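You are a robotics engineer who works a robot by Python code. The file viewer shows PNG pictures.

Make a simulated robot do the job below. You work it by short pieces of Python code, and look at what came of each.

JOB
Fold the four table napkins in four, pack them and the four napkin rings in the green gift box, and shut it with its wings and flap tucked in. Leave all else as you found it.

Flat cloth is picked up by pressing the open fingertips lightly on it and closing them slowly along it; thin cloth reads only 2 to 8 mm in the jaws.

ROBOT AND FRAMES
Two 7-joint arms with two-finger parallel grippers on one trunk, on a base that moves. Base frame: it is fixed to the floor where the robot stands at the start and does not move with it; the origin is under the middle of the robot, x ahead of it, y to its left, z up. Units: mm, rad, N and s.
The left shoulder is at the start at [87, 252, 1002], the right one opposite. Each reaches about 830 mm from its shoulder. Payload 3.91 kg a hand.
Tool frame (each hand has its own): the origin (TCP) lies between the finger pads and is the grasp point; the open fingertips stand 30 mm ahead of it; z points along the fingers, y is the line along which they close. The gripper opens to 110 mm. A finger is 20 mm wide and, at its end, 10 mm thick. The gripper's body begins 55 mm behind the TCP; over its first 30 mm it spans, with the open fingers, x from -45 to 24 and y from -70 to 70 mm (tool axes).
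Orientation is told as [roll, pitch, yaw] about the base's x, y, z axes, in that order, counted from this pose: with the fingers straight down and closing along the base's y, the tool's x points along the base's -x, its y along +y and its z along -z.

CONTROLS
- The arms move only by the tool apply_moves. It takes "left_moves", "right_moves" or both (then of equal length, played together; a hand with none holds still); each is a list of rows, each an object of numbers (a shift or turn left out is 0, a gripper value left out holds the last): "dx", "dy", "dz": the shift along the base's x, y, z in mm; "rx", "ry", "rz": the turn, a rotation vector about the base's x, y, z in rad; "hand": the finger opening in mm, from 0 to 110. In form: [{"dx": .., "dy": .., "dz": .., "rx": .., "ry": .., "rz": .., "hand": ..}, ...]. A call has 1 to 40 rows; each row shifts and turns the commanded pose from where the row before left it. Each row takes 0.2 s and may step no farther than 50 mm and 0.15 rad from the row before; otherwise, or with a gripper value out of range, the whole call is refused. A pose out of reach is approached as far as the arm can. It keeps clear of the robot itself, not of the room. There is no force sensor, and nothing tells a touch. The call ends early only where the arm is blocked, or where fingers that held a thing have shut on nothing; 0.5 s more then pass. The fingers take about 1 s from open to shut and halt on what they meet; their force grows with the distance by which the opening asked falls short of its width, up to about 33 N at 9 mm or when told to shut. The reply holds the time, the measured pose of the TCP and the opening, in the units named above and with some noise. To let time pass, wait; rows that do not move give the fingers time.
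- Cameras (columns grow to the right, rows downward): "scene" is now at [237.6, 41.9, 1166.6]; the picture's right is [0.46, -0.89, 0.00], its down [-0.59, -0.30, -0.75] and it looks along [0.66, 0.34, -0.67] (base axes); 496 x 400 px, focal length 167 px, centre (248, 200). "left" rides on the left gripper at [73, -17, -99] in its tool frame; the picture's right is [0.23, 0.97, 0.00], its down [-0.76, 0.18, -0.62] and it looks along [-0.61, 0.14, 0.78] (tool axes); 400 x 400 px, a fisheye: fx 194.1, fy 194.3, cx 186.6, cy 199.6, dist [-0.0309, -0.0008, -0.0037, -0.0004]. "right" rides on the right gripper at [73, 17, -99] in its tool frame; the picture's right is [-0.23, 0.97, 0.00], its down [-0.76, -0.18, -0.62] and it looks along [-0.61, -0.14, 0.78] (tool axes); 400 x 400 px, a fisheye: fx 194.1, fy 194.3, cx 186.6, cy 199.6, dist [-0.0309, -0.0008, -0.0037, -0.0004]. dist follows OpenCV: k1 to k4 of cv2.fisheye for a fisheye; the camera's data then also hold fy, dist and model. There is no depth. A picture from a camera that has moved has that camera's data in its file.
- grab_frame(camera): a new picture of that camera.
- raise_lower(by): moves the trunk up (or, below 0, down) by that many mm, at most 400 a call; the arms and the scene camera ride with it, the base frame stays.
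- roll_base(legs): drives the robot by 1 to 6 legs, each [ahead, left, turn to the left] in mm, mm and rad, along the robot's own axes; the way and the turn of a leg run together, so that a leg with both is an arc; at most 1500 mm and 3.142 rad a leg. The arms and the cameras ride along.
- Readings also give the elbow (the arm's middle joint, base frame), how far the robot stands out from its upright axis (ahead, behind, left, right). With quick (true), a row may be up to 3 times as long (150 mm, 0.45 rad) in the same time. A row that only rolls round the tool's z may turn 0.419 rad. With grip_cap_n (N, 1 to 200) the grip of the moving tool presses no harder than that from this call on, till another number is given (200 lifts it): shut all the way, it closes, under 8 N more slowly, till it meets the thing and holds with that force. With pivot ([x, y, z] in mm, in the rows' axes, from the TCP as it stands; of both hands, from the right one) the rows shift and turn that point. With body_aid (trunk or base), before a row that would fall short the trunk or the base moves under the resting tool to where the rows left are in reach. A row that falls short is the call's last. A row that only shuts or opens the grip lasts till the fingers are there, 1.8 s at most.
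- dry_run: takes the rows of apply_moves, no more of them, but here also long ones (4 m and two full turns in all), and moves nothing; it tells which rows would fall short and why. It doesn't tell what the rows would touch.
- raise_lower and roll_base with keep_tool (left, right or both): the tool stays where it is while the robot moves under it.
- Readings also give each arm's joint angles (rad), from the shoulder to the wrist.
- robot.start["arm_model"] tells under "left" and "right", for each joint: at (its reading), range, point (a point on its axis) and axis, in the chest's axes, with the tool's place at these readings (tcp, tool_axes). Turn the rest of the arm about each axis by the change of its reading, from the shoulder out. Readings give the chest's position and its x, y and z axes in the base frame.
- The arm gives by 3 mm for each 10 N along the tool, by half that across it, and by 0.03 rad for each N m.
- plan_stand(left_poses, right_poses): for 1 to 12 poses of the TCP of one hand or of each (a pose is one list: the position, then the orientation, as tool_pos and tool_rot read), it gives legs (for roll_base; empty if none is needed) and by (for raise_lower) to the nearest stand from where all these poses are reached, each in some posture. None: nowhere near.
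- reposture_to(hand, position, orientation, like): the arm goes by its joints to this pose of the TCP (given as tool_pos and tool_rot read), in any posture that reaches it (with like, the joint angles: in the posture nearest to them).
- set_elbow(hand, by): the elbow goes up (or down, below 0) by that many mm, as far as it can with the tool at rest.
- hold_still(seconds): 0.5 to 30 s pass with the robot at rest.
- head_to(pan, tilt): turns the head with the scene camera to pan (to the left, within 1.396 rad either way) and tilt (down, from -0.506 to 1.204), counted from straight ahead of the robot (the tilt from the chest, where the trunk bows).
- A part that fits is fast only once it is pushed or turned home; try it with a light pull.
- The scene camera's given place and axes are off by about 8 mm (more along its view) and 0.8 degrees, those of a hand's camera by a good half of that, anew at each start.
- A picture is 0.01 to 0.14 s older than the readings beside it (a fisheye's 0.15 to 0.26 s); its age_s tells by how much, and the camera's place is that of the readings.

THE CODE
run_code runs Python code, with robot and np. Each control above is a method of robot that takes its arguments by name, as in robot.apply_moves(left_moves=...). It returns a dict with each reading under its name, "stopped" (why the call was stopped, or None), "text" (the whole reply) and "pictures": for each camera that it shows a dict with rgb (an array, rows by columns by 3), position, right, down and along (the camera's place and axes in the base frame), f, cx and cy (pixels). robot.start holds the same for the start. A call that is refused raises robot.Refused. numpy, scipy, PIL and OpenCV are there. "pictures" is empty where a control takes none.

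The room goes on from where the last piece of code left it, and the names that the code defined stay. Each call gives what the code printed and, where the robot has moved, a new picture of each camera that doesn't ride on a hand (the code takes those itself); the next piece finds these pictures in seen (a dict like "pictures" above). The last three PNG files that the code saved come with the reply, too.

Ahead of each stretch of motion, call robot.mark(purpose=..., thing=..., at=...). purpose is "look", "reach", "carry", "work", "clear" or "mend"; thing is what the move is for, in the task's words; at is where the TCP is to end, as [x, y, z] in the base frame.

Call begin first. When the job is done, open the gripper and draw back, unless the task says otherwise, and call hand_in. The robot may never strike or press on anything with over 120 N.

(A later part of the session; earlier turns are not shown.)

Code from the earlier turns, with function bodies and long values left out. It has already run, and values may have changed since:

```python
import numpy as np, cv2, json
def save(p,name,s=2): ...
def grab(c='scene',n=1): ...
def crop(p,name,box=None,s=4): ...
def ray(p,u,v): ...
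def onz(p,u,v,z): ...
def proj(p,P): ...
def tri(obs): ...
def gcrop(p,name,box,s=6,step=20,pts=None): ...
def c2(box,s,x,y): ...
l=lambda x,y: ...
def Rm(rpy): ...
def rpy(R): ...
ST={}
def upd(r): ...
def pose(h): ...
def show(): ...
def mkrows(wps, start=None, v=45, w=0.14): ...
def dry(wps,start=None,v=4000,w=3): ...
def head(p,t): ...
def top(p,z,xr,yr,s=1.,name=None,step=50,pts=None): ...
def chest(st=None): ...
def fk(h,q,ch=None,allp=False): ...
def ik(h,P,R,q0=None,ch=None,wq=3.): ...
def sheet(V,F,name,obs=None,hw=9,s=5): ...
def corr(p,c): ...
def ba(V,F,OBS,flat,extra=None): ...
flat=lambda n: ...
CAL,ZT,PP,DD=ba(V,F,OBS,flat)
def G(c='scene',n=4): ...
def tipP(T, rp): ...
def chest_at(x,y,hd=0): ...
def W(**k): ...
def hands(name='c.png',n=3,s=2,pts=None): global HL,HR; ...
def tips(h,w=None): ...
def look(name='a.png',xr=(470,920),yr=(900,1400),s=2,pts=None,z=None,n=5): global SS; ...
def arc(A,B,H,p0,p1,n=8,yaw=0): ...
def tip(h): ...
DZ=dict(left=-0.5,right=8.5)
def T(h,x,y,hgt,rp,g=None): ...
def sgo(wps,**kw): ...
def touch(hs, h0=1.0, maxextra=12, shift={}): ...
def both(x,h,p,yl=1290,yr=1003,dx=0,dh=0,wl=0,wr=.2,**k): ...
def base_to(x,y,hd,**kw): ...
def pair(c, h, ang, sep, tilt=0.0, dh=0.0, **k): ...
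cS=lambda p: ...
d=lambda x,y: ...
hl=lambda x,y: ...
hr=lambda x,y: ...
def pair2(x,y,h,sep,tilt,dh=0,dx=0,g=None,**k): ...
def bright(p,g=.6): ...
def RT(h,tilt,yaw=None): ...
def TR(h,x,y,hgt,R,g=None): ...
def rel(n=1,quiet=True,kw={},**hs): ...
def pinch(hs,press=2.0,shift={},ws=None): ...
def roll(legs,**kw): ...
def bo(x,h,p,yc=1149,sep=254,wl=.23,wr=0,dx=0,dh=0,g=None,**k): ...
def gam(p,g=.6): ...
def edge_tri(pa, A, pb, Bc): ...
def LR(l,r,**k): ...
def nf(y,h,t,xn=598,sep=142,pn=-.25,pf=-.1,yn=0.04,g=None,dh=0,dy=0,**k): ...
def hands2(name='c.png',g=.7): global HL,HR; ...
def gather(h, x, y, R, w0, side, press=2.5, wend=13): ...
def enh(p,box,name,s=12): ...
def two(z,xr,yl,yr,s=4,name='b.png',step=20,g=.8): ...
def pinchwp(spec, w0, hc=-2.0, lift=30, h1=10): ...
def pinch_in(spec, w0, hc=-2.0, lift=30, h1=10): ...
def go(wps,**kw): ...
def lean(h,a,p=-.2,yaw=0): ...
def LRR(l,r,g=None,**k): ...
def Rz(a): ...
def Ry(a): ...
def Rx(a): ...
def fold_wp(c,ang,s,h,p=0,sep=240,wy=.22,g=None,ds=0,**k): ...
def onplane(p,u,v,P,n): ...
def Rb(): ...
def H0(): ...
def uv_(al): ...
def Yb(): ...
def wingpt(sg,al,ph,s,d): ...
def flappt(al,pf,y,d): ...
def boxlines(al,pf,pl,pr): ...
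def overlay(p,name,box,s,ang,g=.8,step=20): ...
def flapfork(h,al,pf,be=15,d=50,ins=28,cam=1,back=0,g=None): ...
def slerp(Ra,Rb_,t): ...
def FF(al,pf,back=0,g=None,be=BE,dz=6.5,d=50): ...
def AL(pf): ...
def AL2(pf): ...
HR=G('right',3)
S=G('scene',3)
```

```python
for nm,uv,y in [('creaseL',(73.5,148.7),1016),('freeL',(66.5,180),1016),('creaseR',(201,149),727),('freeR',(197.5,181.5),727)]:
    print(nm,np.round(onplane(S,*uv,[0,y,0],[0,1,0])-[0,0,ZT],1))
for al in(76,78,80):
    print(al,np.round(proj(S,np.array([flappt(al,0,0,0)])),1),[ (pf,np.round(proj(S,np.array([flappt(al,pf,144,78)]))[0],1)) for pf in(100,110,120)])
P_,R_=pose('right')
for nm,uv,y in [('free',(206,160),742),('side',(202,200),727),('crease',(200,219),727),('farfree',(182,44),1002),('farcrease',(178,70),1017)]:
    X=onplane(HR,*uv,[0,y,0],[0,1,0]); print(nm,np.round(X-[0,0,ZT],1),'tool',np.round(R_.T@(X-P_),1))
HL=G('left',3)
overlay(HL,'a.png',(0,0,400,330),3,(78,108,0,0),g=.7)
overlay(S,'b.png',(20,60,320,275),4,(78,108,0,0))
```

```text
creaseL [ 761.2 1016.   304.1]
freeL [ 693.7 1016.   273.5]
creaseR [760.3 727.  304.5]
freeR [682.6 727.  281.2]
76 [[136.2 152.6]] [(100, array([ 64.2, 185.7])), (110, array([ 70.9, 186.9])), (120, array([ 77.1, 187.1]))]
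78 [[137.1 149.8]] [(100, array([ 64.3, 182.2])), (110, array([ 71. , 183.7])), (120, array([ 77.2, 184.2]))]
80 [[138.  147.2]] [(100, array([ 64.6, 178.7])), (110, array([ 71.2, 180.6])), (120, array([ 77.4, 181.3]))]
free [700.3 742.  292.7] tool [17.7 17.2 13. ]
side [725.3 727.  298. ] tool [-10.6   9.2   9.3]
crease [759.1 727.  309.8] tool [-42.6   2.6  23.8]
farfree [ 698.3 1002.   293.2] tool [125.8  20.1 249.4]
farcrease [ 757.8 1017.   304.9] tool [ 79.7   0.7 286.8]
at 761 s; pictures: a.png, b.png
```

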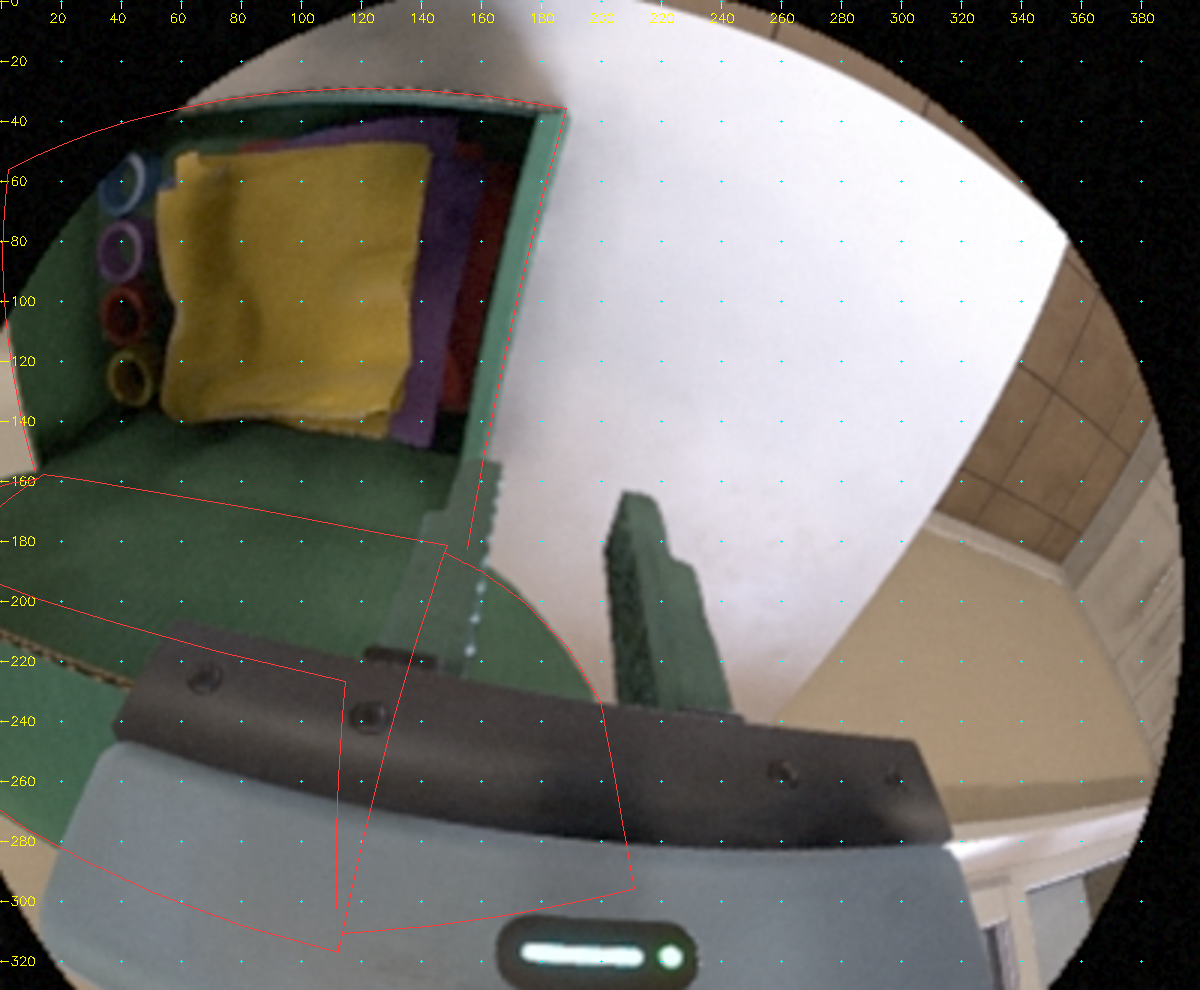

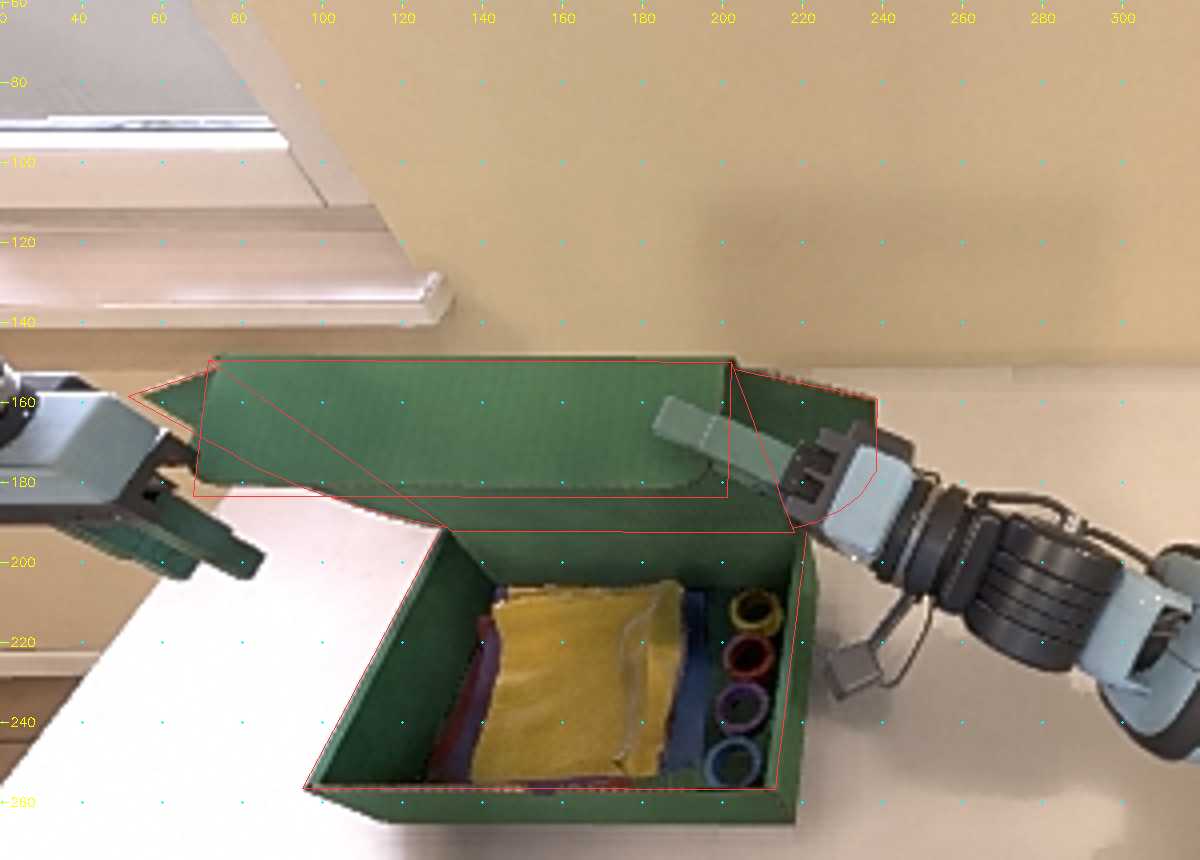

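```python
def wingfork(h,al,ph,be=60,s=152,d=52,back=0,g=None,dz=0):
    sg=1 if h=='left' else -1; u,n=uv_(al); p=np.radians(ph); w=np.cos(p)*sg*Yb()+np.sin(p)*n; b=np.radians(be)
    z=-np.cos(b)*u-np.sin(b)*w; x=np.cos(b)*w-np.sin(b)*u; R=np.column_stack([x,np.cross(z,x),z])
    t=wingpt(sg,al,ph,s,d)-back*z+[0,0,DZ[h]+dz]
    return (t-30*z,R,g)
def gboxes(h,g):
    cy=-17 if h=='left' else 17; o=g/2
    return dict(f1=((-10,10),(o,o+10),(0,30)),f2=((-10,10),(-o-10,-o),(0,30)),f1u=((-10,10),(o,o+15),(-55,0)),f2u=((-10,10),(-o-15,-o),(-55,0)),
       body=((-24,24),(-max(54,o+16),max(54,o+16)),(-95,-55)),block=((-45,-22),(-32,32),(-85,-58)),cam=((58,98),(cy-20,cy+20),(-125,-85)),wrist=((-55,55),(-55,55),(-240,-130)))
def clear(h,P,R,g,pts):
    q=(pts-(P-[0,0,DZ[h]]))@R; out={}
    for k_,b in gboxes(h,g).items():
        b=np.array(b,float); dd=np.maximum(b[:,0]-q,q-b[:,1]); out[k_]=(np.linalg.norm(np.maximum(dd,0),axis=1)+np.minimum(dd.max(1),0)).min()
    return out
def flapcloud(al,pf): return np.array([flappt(al,pf,y,d) for y in np.linspace(-144,144,49) for d in np.linspace(0,78,14) if not(abs(y)>140 and d>72)])
def lidcloud(al): u,n=uv_(al); return np.array([H0()+s*u+y*Yb() for y in np.linspace(-148,148,50) for s in np.linspace(0,218,37)])
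for be in(45,60,75):
  for pf in(70,85,100):
    o=[]
    for ph in(90,110,125):
        P,R,_=wingfork('left',79,ph,be); c_=clear('left',P,R,3,np.vstack([flapcloud(79,pf),lidcloud(79)])); k_=min(c_,key=c_.get); o.append((ph,k_,round(c_[k_])))
    print(be,pf,o)
print('left now',{k_:round(v_) for k_,v_ in clear('left',*pose('left'),30,flapcloud(79,99)).items()})
c0,C0=chest()
for bx in(170,210):
  ch=(c0+[bx-282.7,871-619,0],C0)
  for h in('left','right'):
    q=[1.8,.9,-1.5,1.8,1.,-1.,0.]
    for al,ph in[(85,0),(85,30),(85,60),(85,90),(85,125)]:
        P,R,_=wingfork(h,al,ph,60); q,e=ik(h,P,R,q0=q,ch=ch); pts=fk(h,q,ch,allp=True)
        print(bx,h,ph,np.round(q,2),round(e,1),'elb',np.round(pts[3]),'wr',np.round(pts[5]))
```

```text
45 70 [(90, 'block', 9), (110, 'block', -3), (125, 'block', -9)]
45 85 [(90, 'body', 18), (110, 'body', -1), (125, 'body', -15)]
45 100 [(90, 'f2u', 10), (110, 'f2u', 2), (125, 'f2u', -7)]
60 70 [(90, 'block', 34), (110, 'block', 18), (125, 'block', 5)]
60 85 [(90, 'block', 30), (110, 'body', 14), (125, 'block', -2)]
60 100 [(90, 'f2u', 23), (110, 'body', 15), (125, 'body', -6)]
75 70 [(90, 'f2', 49), (110, 'f2', 43), (125, 'block', 29)]
75 85 [(90, 'block', 48), (110, 'block', 30), (125, 'block', 10)]
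75 100 [(90, 'f2u', 34), (110, 'body', 26), (125, 'body', 6)]
left now {'f1': 76, 'f2': 52, 'f1u': 59, 'f2u': 14, 'body': 4, 'block': 12, 'cam': 77, 'wrist': 69}
170 left 0 [ 1.56  0.66 -0.81  1.11  2.03 -1.46 -1.3 ] 0.0 elb [ 485. 1310. 1081.] wr [ 783. 1262. 1146.]
170 left 30 [ 1.26  0.92 -0.7   1.77  1.67 -0.89 -0.58] 0.0 elb [ 404. 1375. 1048.] wr [ 662. 1230. 1135.]
170 left 60 [ 0.98  0.72 -0.47  2.17  0.69 -1.09  0.32] 0.0 elb [ 387. 1333.  971.] wr [ 573. 1142. 1127.]
170 left 90 [ 0.96  0.31 -0.59  2.23 -0.08 -1.59  0.65] 0.0 elb [ 416. 1209.  914.] wr [ 540. 1021. 1124.]
170 left 125 [ 0.99 -0.19 -0.61  1.84 -0.86 -1.8   0.8 ] 0.0 elb [ 424. 1043.  918.] wr [ 583.  881. 1128.]
170 right 0 [ 1.56  0.67 -0.81  1.13  2.03 -1.45 -1.27] 0.0 elb [ 484.  429. 1083.] wr [ 780.  481. 1155.]
170 right 30 [ 1.28  0.92 -0.7   1.79  1.65 -0.89 -0.55] 0.0 elb [ 405.  365. 1052.] wr [ 659.  514. 1144.]
170 right 60 [ 1.01  0.74 -0.5   2.18  0.69 -1.11  0.36] 0.0 elb [393. 406. 979.] wr [ 571.  603. 1136.]
170 right 90 [ 1.    0.32 -0.61  2.24 -0.07 -1.63  0.68] 0.0 elb [426. 530. 922.] wr [ 539.  724. 1134.]
170 right 125 [ 1.01 -0.21 -0.61  1.84 -0.87 -1.82  0.78] 0.1 elb [429. 704. 923.] wr [ 583.  863. 1137.]
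210 left 0 [ 1.45  0.77 -0.76  1.35  2.05 -1.4  -1.2 ] 0.0 elb [ 495. 1340. 1067.] wr [ 783. 1262. 1146.]
210 left 30 [ 1.17  1.01 -0.66  1.93  1.65 -0.84 -0.51] 0.0 elb [ 415. 1395. 1052.] wr [ 662. 1230. 1135.]
210 left 60 [ 0.9   0.78 -0.44  2.31  0.66 -1.12  0.4 ] 0.0 elb [ 405. 1347.  970.] wr [ 573. 1142. 1127.]
210 left 90 [ 0.82  0.2  -0.52  2.37 -0.19 -1.65  0.5 ] 0.1 elb [ 423. 1174.  884.] wr [ 540. 1021. 1124.]
210 left 125 [ 0.89 -0.23 -0.64  1.98 -0.96 -1.83  0.72] 0.1 elb [ 435. 1030.  902.] wr [ 583.  881. 1128.]
210 right 0 [ 1.46  0.78 -0.76  1.37  2.05 -1.39 -1.17] 0.0 elb [ 494.  400. 1069.] wr [ 780.  481. 1155.]
210 right 30 [ 1.19  1.02 -0.66  1.95  1.63 -0.85 -0.46] 0.0 elb [ 416.  345. 1056.] wr [ 659.  514. 1144.]
210 right 60 [ 0.94  0.79 -0.47  2.33  0.66 -1.14  0.44] 0.0 elb [412. 391. 978.] wr [ 571.  603. 1136.]
210 right 90 [ 0.84  0.16 -0.51  2.37 -0.21 -1.68  0.47] 0.1 elb [428. 579. 885.] wr [ 539.  725. 1134.]
210 right 125 [ 0.91 -0.24 -0.63  1.97 -0.98 -1.85  0.71] 0.1 elb [440. 717. 907.] wr [ 583.  863. 1137.]
at 761 s; pictures: none, as the robot has not moved
```

```python
BW=55
L0_=wingfork('left',79,0,BW,back=72,g=46); R0_=wingfork('right',79,0,BW,back=78,g=46)
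L0_=(L0_[0]+[-35,-8,0],L0_[1],46)
Rl=pose('left')[1]; Rr=pose('right')[1]
a=FF(82,112,dz=2,back=55,g=54)
wp=[W(right=a,left=TR('left',675,1105,200,Rl),v=28),
    W(right=(a[0]+[5,-65,15],slerp(Rr,R0_[1],.45),50),left=TR('left',680,1140,235,slerp(Rl,L0_[1],.5),46)),
    W(right=R0_,left=L0_)]
print(np.round(L0_[0]),np.round(R0_[0]),np.round(a[0]))
robot.mark(purpose='reach',thing="gift box's two wings",at=[float(x) for x in R0_[0]])
sgo(wp)
robot.hold_still(seconds=.5)
HR=G('right',3); S=G('scene',3); HL=G('left',3)
overlay(HR,'a.png',(0,0,400,300),3,(79,99,0,0),g=.7)
overlay(S,'b.png',(0,60,320,275),4,(79,99,0,0))
```

```text
[ 730. 1147. 1091.] [ 762.  583. 1104.] [ 700.  674. 1069.]
left [730.8, 1146.5, 1090.1] [0.328, -0.936, -1.843] w 45.6 q [1.988, 1.398, -1.511, 1.136, 2.519, -1.723, -1.822] elb [423.0, 1194.0, 1176.3]
right [761.9, 581.6, 1102.1] [-0.333, -0.932, 1.84] w 46.0 q [2.587, 0.635, -2.243, 1.95, -0.246, 0.372, 1.782] elb [578.1, 187.9, 1320.0]
base [282.7, 618.9, -0.002] chest [318.3, 618.8, 1181.2] trunk [-433.0, 81.0] stop None t 764.7
at 765 s; pictures: scene, a.png, b.png
```

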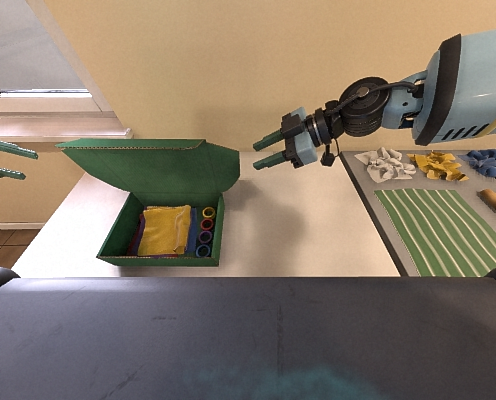

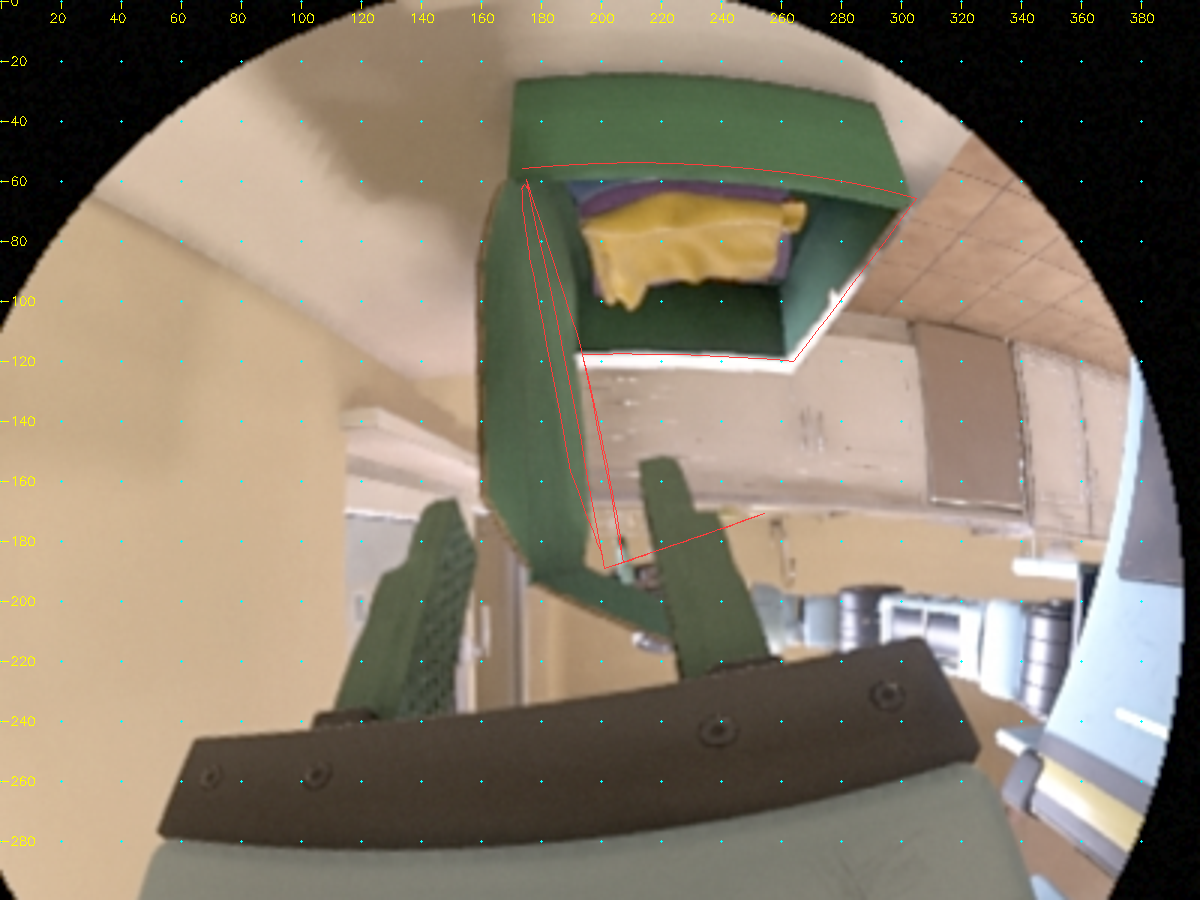

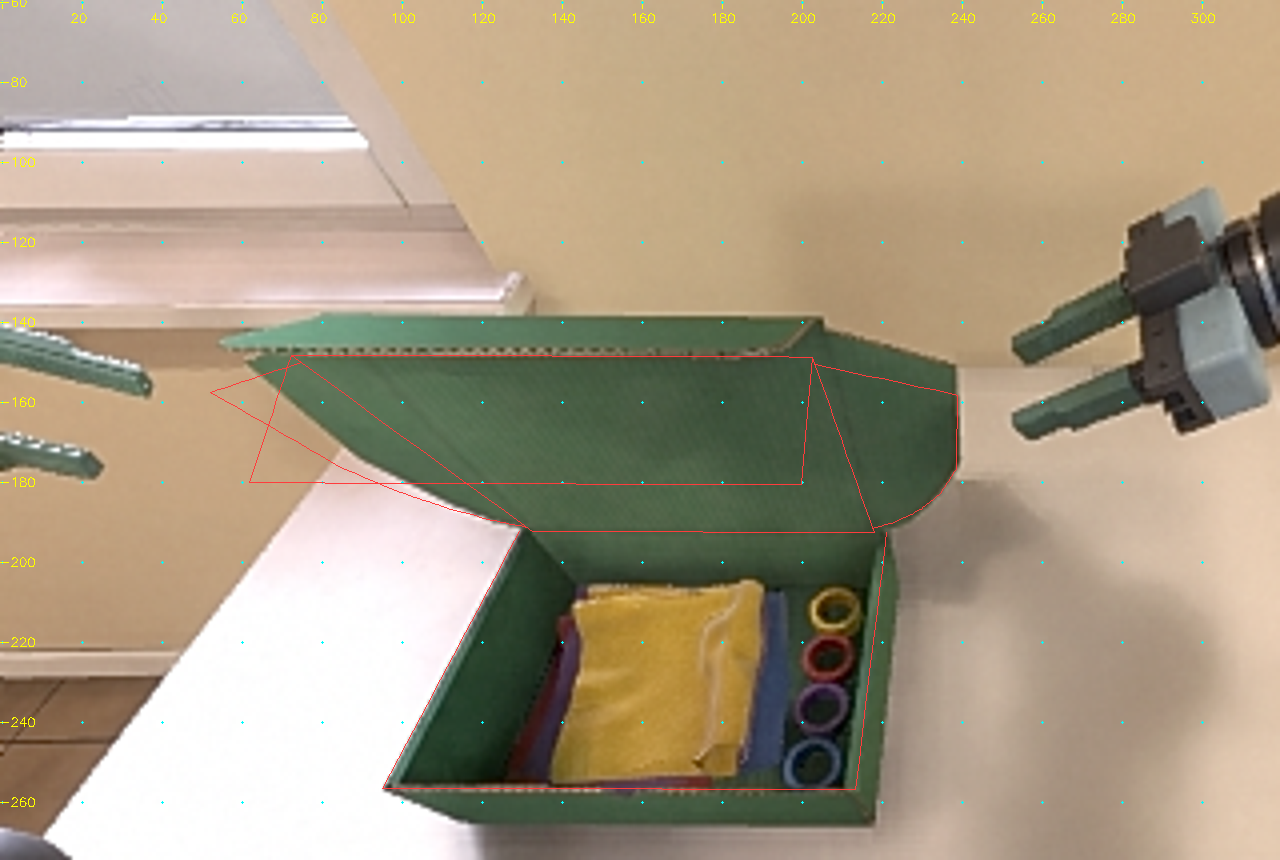

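```python
for al in(86,87,88,89):
    print(al,np.round(proj(S,np.array([flappt(al,0,0,0)])),1),[ (pf,np.round(proj(S,np.array([flappt(al,pf,0,78)]))[0],1)) for pf in(62,66,70,74)])
sh=np.array([282.7-185,619-871.5,0])
def shf(t): return (t[0]+sh,t[1],t[2])
path=[(87,0,78)]+[(87-ph*.2,ph,0) for ph in range(0,91,15)]
print(dry([W(right=shf(wingfork('right',al,ph,BW,back=b))) for al,ph,b in path]))
print(dry([W(left=shf(wingfork('left',al,ph,BW,back=b))) for al,ph,b in path]))
ch=(c0-sh,C0)
for h in('right','left'):
    q=ST[h+'_joint angles']
    for t in(.3,.6,1): q,e=ik(h,*wingfork(h,87,0,BW,back=78)[:2],q0=q,ch=(c0-sh*t,C0))
    for al,ph,b in path:
        q,e=ik(h,*wingfork(h,al,ph,BW,back=b)[:2],q0=q,ch=ch); pts=fk(h,q,ch,allp=True)
        print(h,ph,np.round(q,2),round(e,1),'elb',np.round(pts[3]),'wr',np.round(pts[5]))
```

```text
86 [[141.1 140.2]] [(62, array([118.9, 148. ])), (66, array([120. , 150.8])), (70, array([121.3, 153.5])), (74, array([122.6, 156. ]))]
87 [[141.7 139.1]] [(62, array([119.4, 145.9])), (66, array([120.5, 148.8])), (70, array([121.7, 151.5])), (74, array([123. , 154.1]))]
88 [[142.2 138.1]] [(62, array([120., 144.])), (66, array([121.1, 146.8])), (70, array([122.2, 149.5])), (74, array([123.5, 152.2]))]
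89 [[142.8 137.1]] [(62, array([120.6, 142. ])), (66, array([121.6, 144.9])), (70, array([122.7, 147.6])), (74, array([124. , 150.3]))]
every row is in reach
every row is in reach
right 0 [ 2.05  0.85 -1.56  1.08 -0.63  1.4   1.73] 0.0 elb [ 480.  388. 1191.] wr [ 785.  427. 1216.]
right 0 [ 1.95  0.8  -1.53  1.19 -0.68  1.23  1.78] 0.0 elb [ 493.  402. 1168.] wr [ 788.  491. 1172.]
right 15 [ 1.95  1.01 -1.56  1.6  -0.83  0.83  2.07] 0.0 elb [ 442.  354. 1168.] wr [ 714.  500. 1164.]
right 30 [ 2.14  1.13 -1.84  1.92 -1.16  0.42  2.54] 0.1 elb [ 407.  331. 1193.] wr [ 644.  523. 1150.]
right 45 [ 2.21  1.16 -1.99  2.17  0.72 -0.37  0.76] 0.0 elb [ 396.  325. 1199.] wr [ 584.  560. 1132.]
right 60 [ 1.82  1.13 -1.64  2.35  0.25 -0.8   1.19] 0.0 elb [ 406.  331. 1146.] wr [ 537.  608. 1110.]
right 75 [ 1.61  0.97 -1.51  2.43  0.01 -1.25  1.39] 0.1 elb [ 440.  363. 1099.] wr [ 504.  665. 1089.]
right 90 [ 1.24  0.7  -1.22  2.4  -0.25 -1.61  1.29] 0.1 elb [449. 427. 997.] wr [ 487.  725. 1070.]
left 0 [ 1.76  0.79 -1.01  1.05  2.16 -1.56 -1.29] 0.0 elb [ 490. 1341. 1135.] wr [ 789. 1316. 1207.]
left 0 [ 1.63  0.71 -0.95  1.17  2.06 -1.43 -1.23] 0.0 elb [ 497. 1322. 1100.] wr [ 791. 1252. 1162.]
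left 15 [ 1.43  0.88 -0.82  1.58  1.89 -1.12 -0.9 ] 0.0 elb [ 445. 1366. 1073.] wr [ 717. 1244. 1155.]
left 30 [ 1.29  1.01 -0.79  1.9   1.59 -0.83 -0.49] 0.0 elb [ 403. 1395. 1067.] wr [ 647. 1221. 1141.]
left 45 [ 1.07  1.   -0.64  2.15  1.03 -0.8   0.07] 0.0 elb [ 378. 1394. 1035.] wr [ 587. 1185. 1123.]
left 60 [ 0.86  0.83 -0.53  2.33  0.49 -1.    0.45] 0.0 elb [ 367. 1360.  975.] wr [ 539. 1137. 1101.]
left 75 [ 0.76  0.61 -0.57  2.41  0.03 -1.22  0.63] 0.1 elb [ 362. 1301.  918.] wr [ 506. 1081. 1080.]
left 90 [ 0.65  0.32 -0.61  2.39 -0.4  -1.34  0.66] 0.1 elb [ 341. 1211.  868.] wr [ 488. 1021. 1061.]
at 765 s; pictures: scene
```

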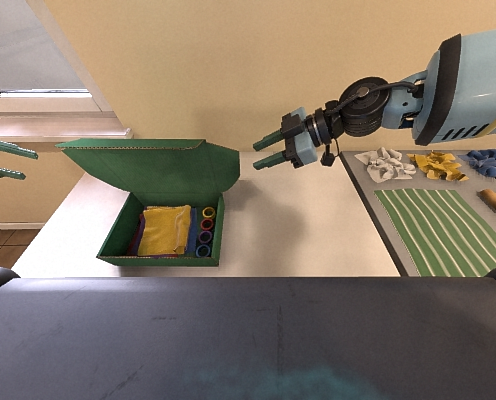

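```python
robot.mark(purpose='reach',thing="gift box's two wings",at=[float(x) for x in pose('right')[0]])
r=base_to(185,871.5,0.0,keep_tool='both')
robot.hold_still(seconds=.5)
HR=G('right',3); S=G('scene',4); HL=G('left',3)
overlay(HR,'a.png',(60,0,330,260),3,(87.3,65,0,0),g=.7)
overlay(HL,'c.png',(40,0,310,260),3,(87.3,65,0,0),g=.7)
overlay(S,'b.png',(110,70,390,260),4,(87.3,65,0,0))
```

```text
left [725.9, 1150.7, 1090.5] [0.332, -0.93, -1.84] w 45.6 q [2.033, 1.087, -1.574, 1.525, 2.466, -1.14, -1.421] elb [414.0, 1406.9, 1181.9]
right [758.6, 586.0, 1102.3] [-0.335, -0.934, 1.845] w 46.0 q [2.457, 0.935, -2.234, 1.351, -0.241, 1.112, 1.419] elb [438.8, 369.0, 1256.0]
base [183.0, 872.6, 0.005] chest [216.9, 873.9, 1179.6] trunk [-432.0, 82.0] stop None t 771.2
at 772 s; pictures: scene, a.png, c.png, b.png
```

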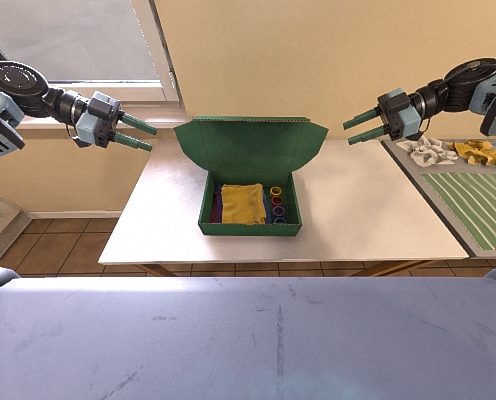

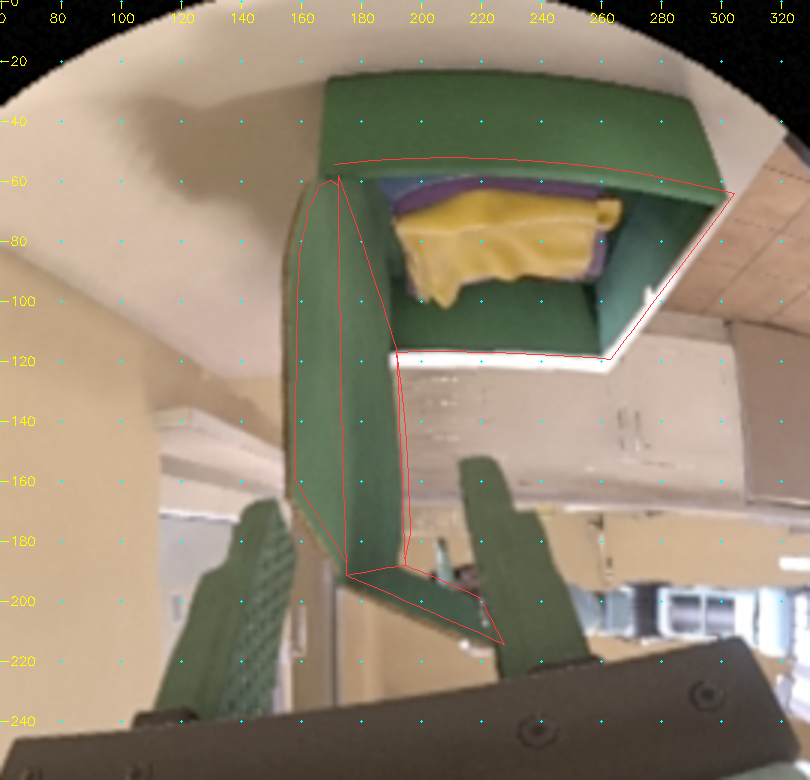

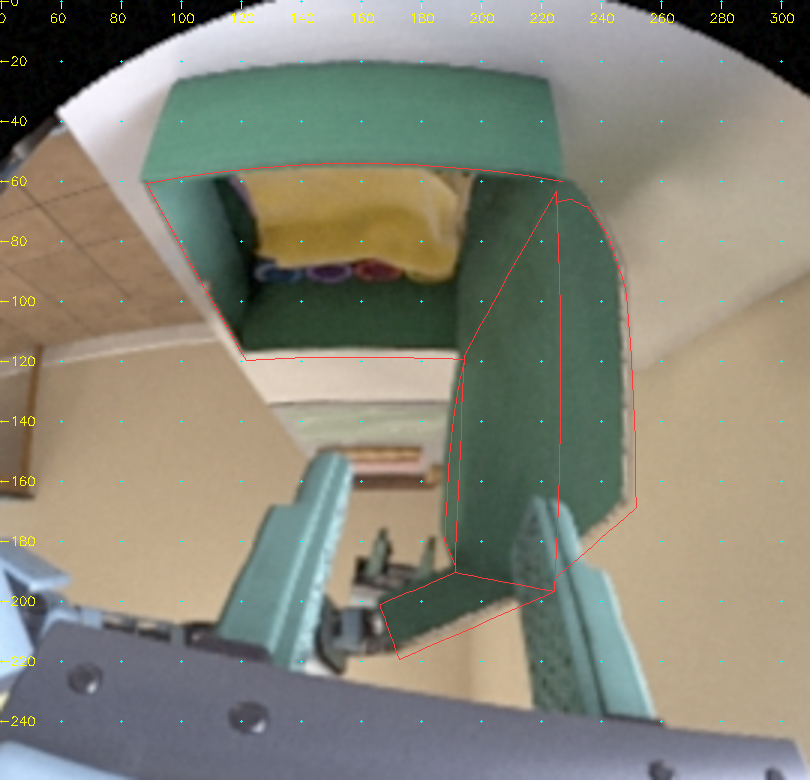

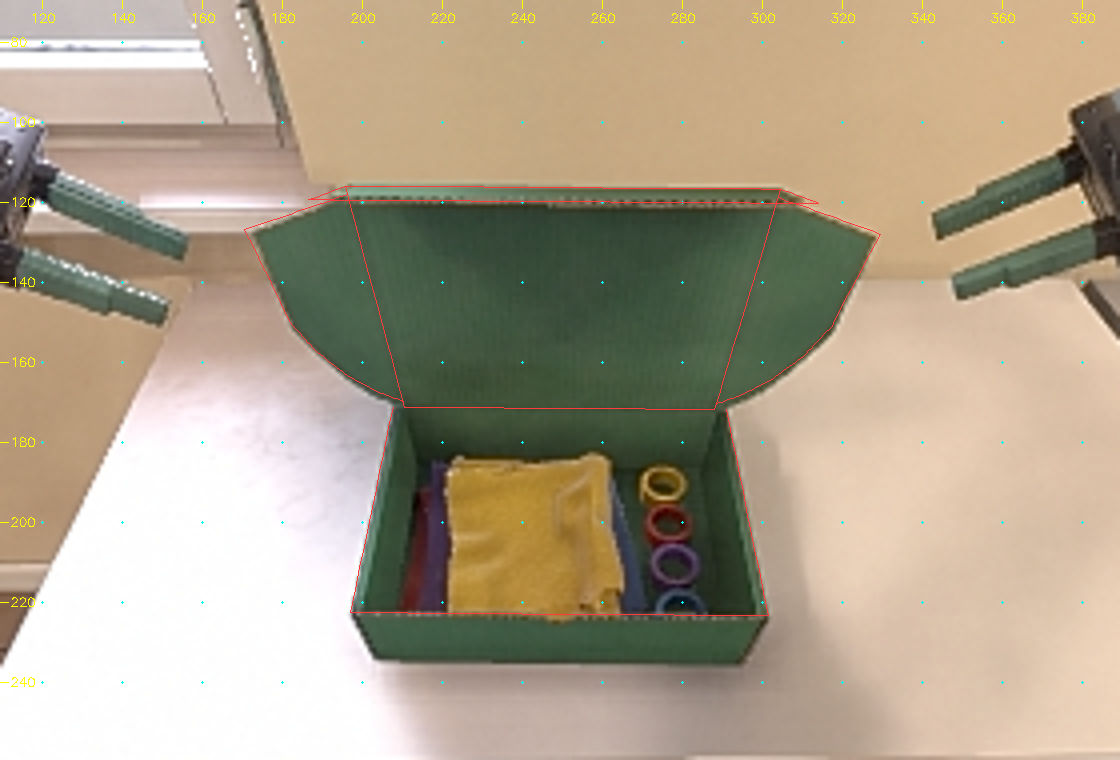

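```python
def WW(al,ph,back=0,g=None,be=BW,inw=0,**k):
    o={}
    for h,sg in(('left',1),('right',-1)):
        P,R,g_=wingfork(h,al,ph,be,back=back,g=g); o[h]=(P-sg*inw*Yb()+([2,0,0] if h=='right' else 0),R,g_)
    return W(**o,**k)
robot.mark(purpose='reach',thing="gift box's two wings",at=[float(x) for x in WW(87.3,0)['right'][0]])
sgo([WW(87.3,0,back=62,g=42),WW(87.3,0,back=0,g=28,v=24)],quiet=True)
rel(1,right=(0,0,0,0,0,0,3),left=(0,0,0,0,0,0,3))
show()
S=G('scene',3)
overlay(S,'b.png',(110,70,390,260),4,(87.3,65,0,0))
fw=[WW(87.3-ph*.06,ph) for ph in np.arange(7.2,87,7.2)]
print(dry(fw))
```

```text
left [797.5, 1096.2, 1053.9] [0.079, -0.958, -1.637] w 3.4 q [1.943, 0.759, -1.543, 1.133, 2.47, -1.244, -1.393] elb [495.1, 1334.2, 1165.0]
right [797.0, 646.6, 1062.1] [-0.085, -0.958, 1.639] w 3.4 q [2.267, 0.726, -2.14, 1.152, -0.208, 1.141, 1.515] elb [497.2, 421.1, 1233.1]
base [183.1, 872.6, 0.005] chest [217.2, 873.7, 1179.8] trunk [-432.0, 82.0] stop None t 775.5
right hand would fall short: row 10, 11, 12 (row 10: joint 5, 7 at its end (1 is at the shoulder); short by 6.0 mm and 0.07 rad; another posture of the arm reaches the last pose; with body_aid the robot looks for a place from which the rows are in reach)
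at 776 s; pictures: scene, b.png
```

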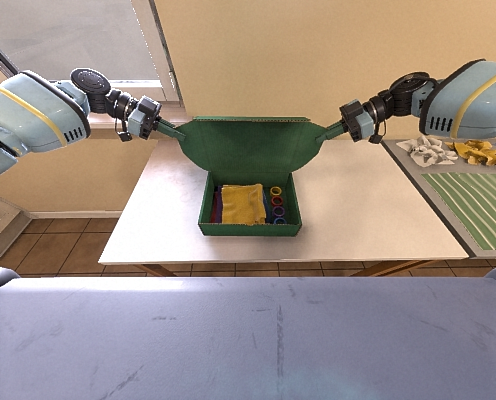

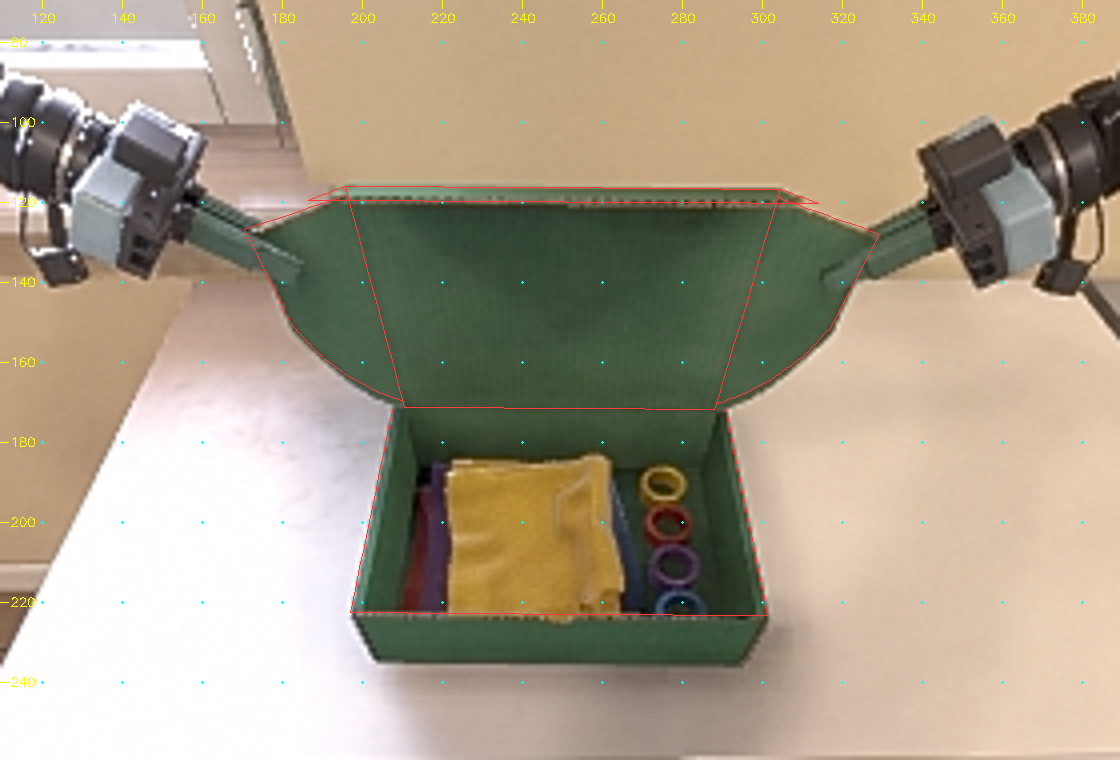

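```python
for sl in(.06,.12,.2,.3):
  for db in(0,8,15):
    fw=[WW(87.3-sl*min(ph,50)*86/50,ph,be=BW+db*min(ph/40,1)) for ph in np.arange(7.2,87,7.2)]
    print(sl,db,dry(fw)[:150])
```

```text
0.06 0 right hand would fall short: row 10, 11, 12 (row 10: joint 5, 7 at its end (1 is at the shoulder); short by 6.0 mm and 0.07 rad; another posture of th
0.06 8 every row is in reach
0.06 15 every row is in reach
0.12 0 every row is in reach
0.12 8 every row is in reach
0.12 15 every row is in reach
0.2 0 every row is in reach
0.2 8 every row is in reach
0.2 15 every row is in reach
0.3 0 every row is in reach
0.3 8 every row is in reach
0.3 15 every row is in reach
at 776 s; pictures: scene
```

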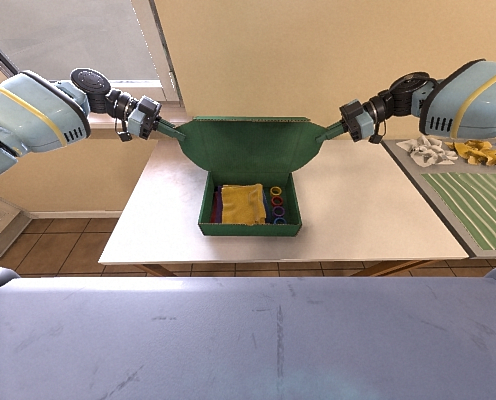

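```python
def AW(ph): return 87.3-.2*min(ph,50)*86/50
robot.mark(purpose='work',thing="gift box's two wings (fold them in)",at=[float(x) for x in WW(70,86)['right'][0]])
sgo([WW(AW(ph),ph) for ph in np.arange(7.2,87,7.2)])
robot.hold_still(seconds=.5)
HR=G('right',3); S=G('scene',4); HL=G('left',3)
ang=(70.1,65,86.4,86.4)
overlay(HR,'a.png',(0,0,400,280),2.5,ang,g=.6)
overlay(HL,'c.png',(0,0,400,280),2.5,ang,g=.6)
overlay(S,'b.png',(110,70,390,280),4,ang)
```

```text
left [675.4, 1025.5, 1017.9] [0.094, -1.305, -0.155] w 4.2 q [1.381, 0.778, -1.349, 2.388, -0.161, -1.51, 1.368] elb [450.1, 1340.0, 1032.7]
right [675.5, 718.7, 1026.7] [-0.078, -1.305, 0.136] w 3.8 q [2.051, 0.744, -2.032, 2.41, 0.0, -1.56, 1.869] elb [501.9, 417.9, 1177.9]
base [183.1, 872.6, 0.005] chest [217.2, 873.8, 1179.5] trunk [-432.0, 82.0] stop None t 779.2
at 780 s; pictures: scene, a.png, c.png, b.png
```

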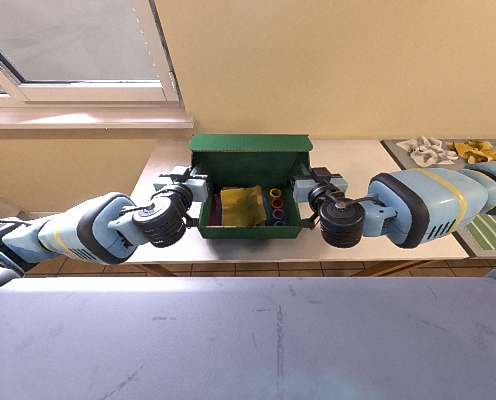

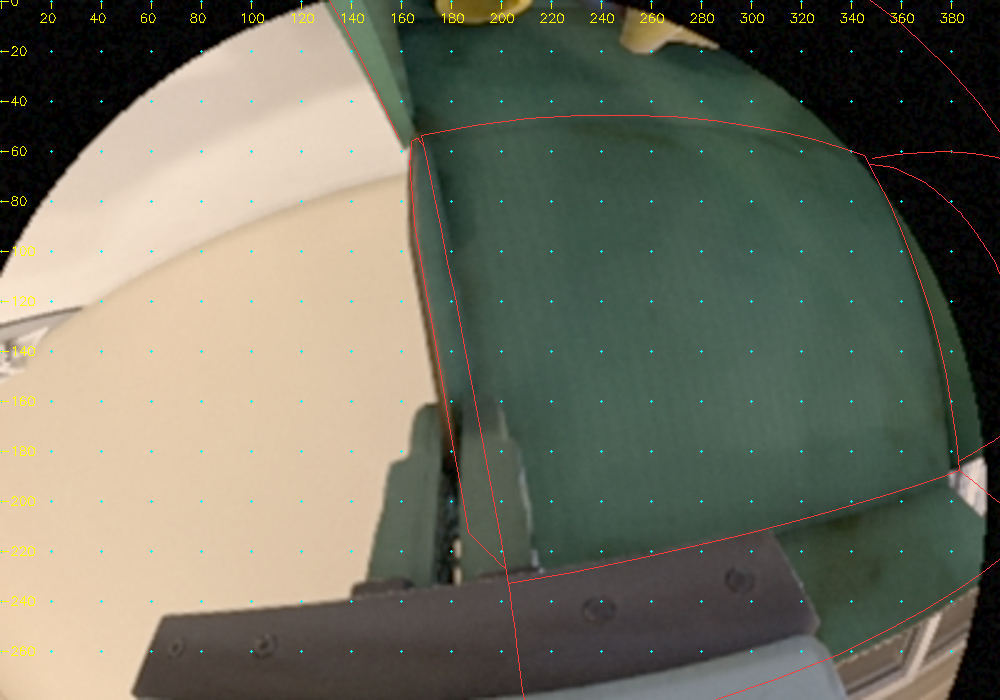

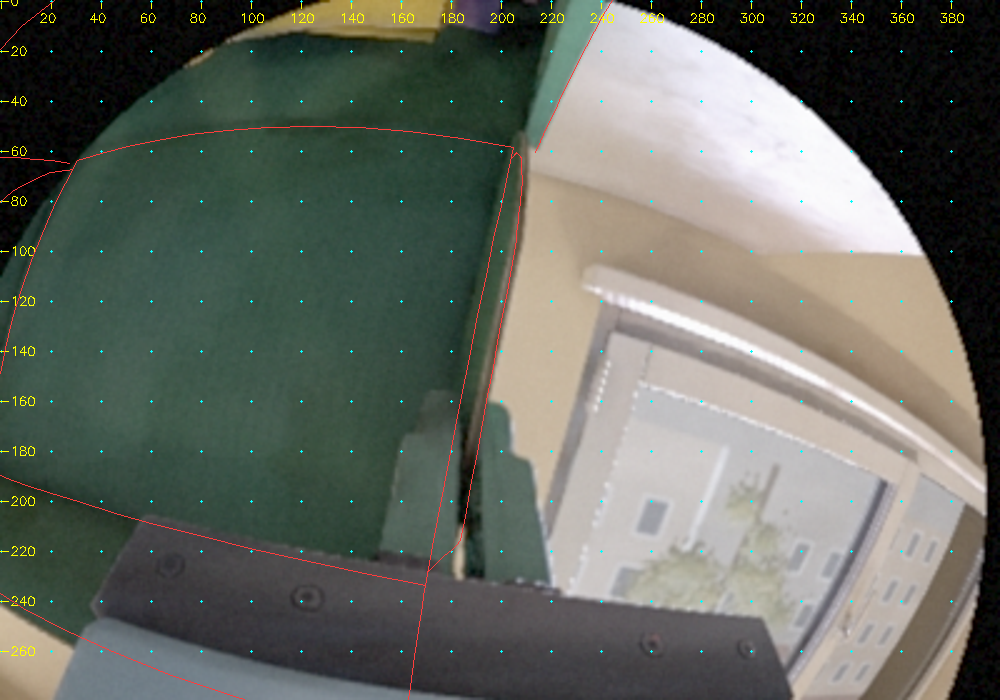

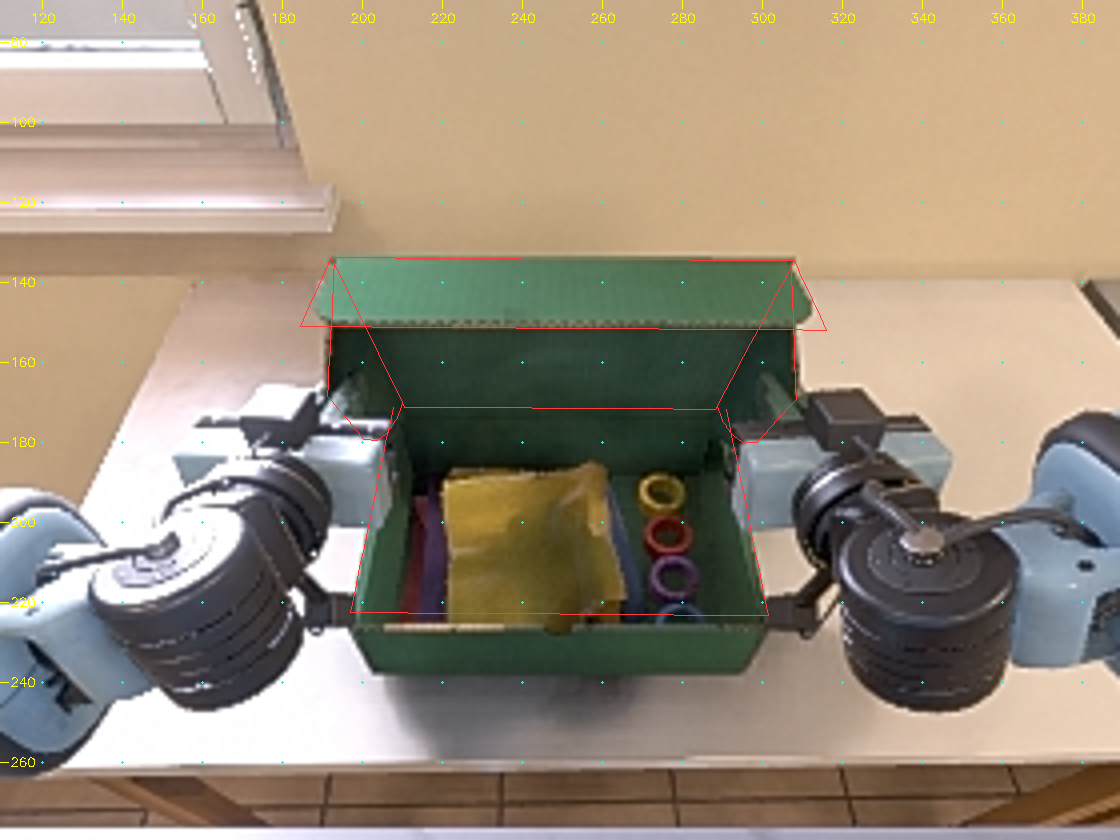

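```python
for nm,uv in [('frontL',(197,225.5)),('frontR',(301.5,226))]: print(nm,np.round(onz(S,*uv,ZT+90),1))
for nm,uv in [('botL',(202,237.5)),('botR',(295.5,238))]: print(nm,np.round(onz(S,*uv,ZT),1))
gcrop(gam(S,.7),'b.png',(170,120,330,250),s=8,step=10)
def wallcloud():
    X=Rb()@np.array([1.,0,0]); Y=Yb(); o=[]
    for hh in(0,-15,-30,-50,-70,-88):
        o+=[H0()-221*X+y*Y+[0,0,hh] for y in np.linspace(-159,159,54)]
        for y in(-159,-151,151,159): o+=[H0()-x*X+y*Y+[0,0,hh] for x in np.linspace(0,221,38)]
    return np.array(o)
WC=wallcloud(); TC=np.array([[x,y,ZT] for x in np.arange(497,700,8) for y in np.arange(900,1150,8)])
for al in(40,36,32):
  for be in(35,40,45,50):
    for s_,d_ in((152,52),):
        P,R,_=wingfork('left',al,93,be,s=s_,d=d_); o=[]
        for nm,cl in(('flap',flapcloud(al,65)),('wall',WC),('table',TC)):
            c_=clear('left',P,R,4,cl); k_=min(c_,key=c_.get); o.append((nm,k_,round(c_[k_])))
        print(al,be,o,'wrist',np.round(P-190*R[:,2]))
```

```text
frontL [ 574.9 1030.   885.1]
frontR [574.7 715.2 885.1]
botL [ 574.9 1034.8  795.1]
botR [574.4 712.2 795.1]
40 35 [('flap', 'block', -5), ('wall', 'body', 44), ('table', 'cam', 60)] wrist [ 436. 1012.  962.]
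40 40 [('flap', 'block', 3), ('wall', 'body', 36), ('table', 'cam', 50)] wrist [ 435. 1011.  943.]
40 45 [('flap', 'block', 11), ('wall', 'body', 29), ('table', 'cam', 37)] wrist [ 436. 1010.  924.]
40 50 [('flap', 'block', 20), ('wall', 'body', 21), ('table', 'cam', 25)] wrist [ 438. 1009.  905.]
36 35 [('flap', 'block', -5), ('wall', 'body', 30), ('table', 'cam', 41)] wrist [ 431. 1012.  936.]
36 40 [('flap', 'block', 3), ('wall', 'body', 23), ('table', 'cam', 29)] wrist [ 432. 1011.  917.]
36 45 [('flap', 'block', 11), ('wall', 'body', 16), ('table', 'cam', 16)] wrist [ 434. 1010.  898.]
36 50 [('flap', 'block', 20), ('wall', 'body', 9), ('table', 'cam', 6)] wrist [ 438. 1009.  879.]
32 35 [('flap', 'block', -5), ('wall', 'body', 20), ('table', 'cam', 21)] wrist [ 429. 1012.  910.]
32 40 [('flap', 'block', 3), ('wall', 'body', 15), ('table', 'cam', 9)] wrist [ 430. 1011.  891.]
32 45 [('flap', 'block', 11), ('wall', 'f1u', 10), ('table', 'cam', -2)] wrist [ 434. 1010.  872.]
32 50 [('flap', 'block', 20), ('wall', 'f1u', 4), ('table', 'cam', -10)] wrist [ 439. 1009.  853.]
at 780 s; pictures: b.png
```

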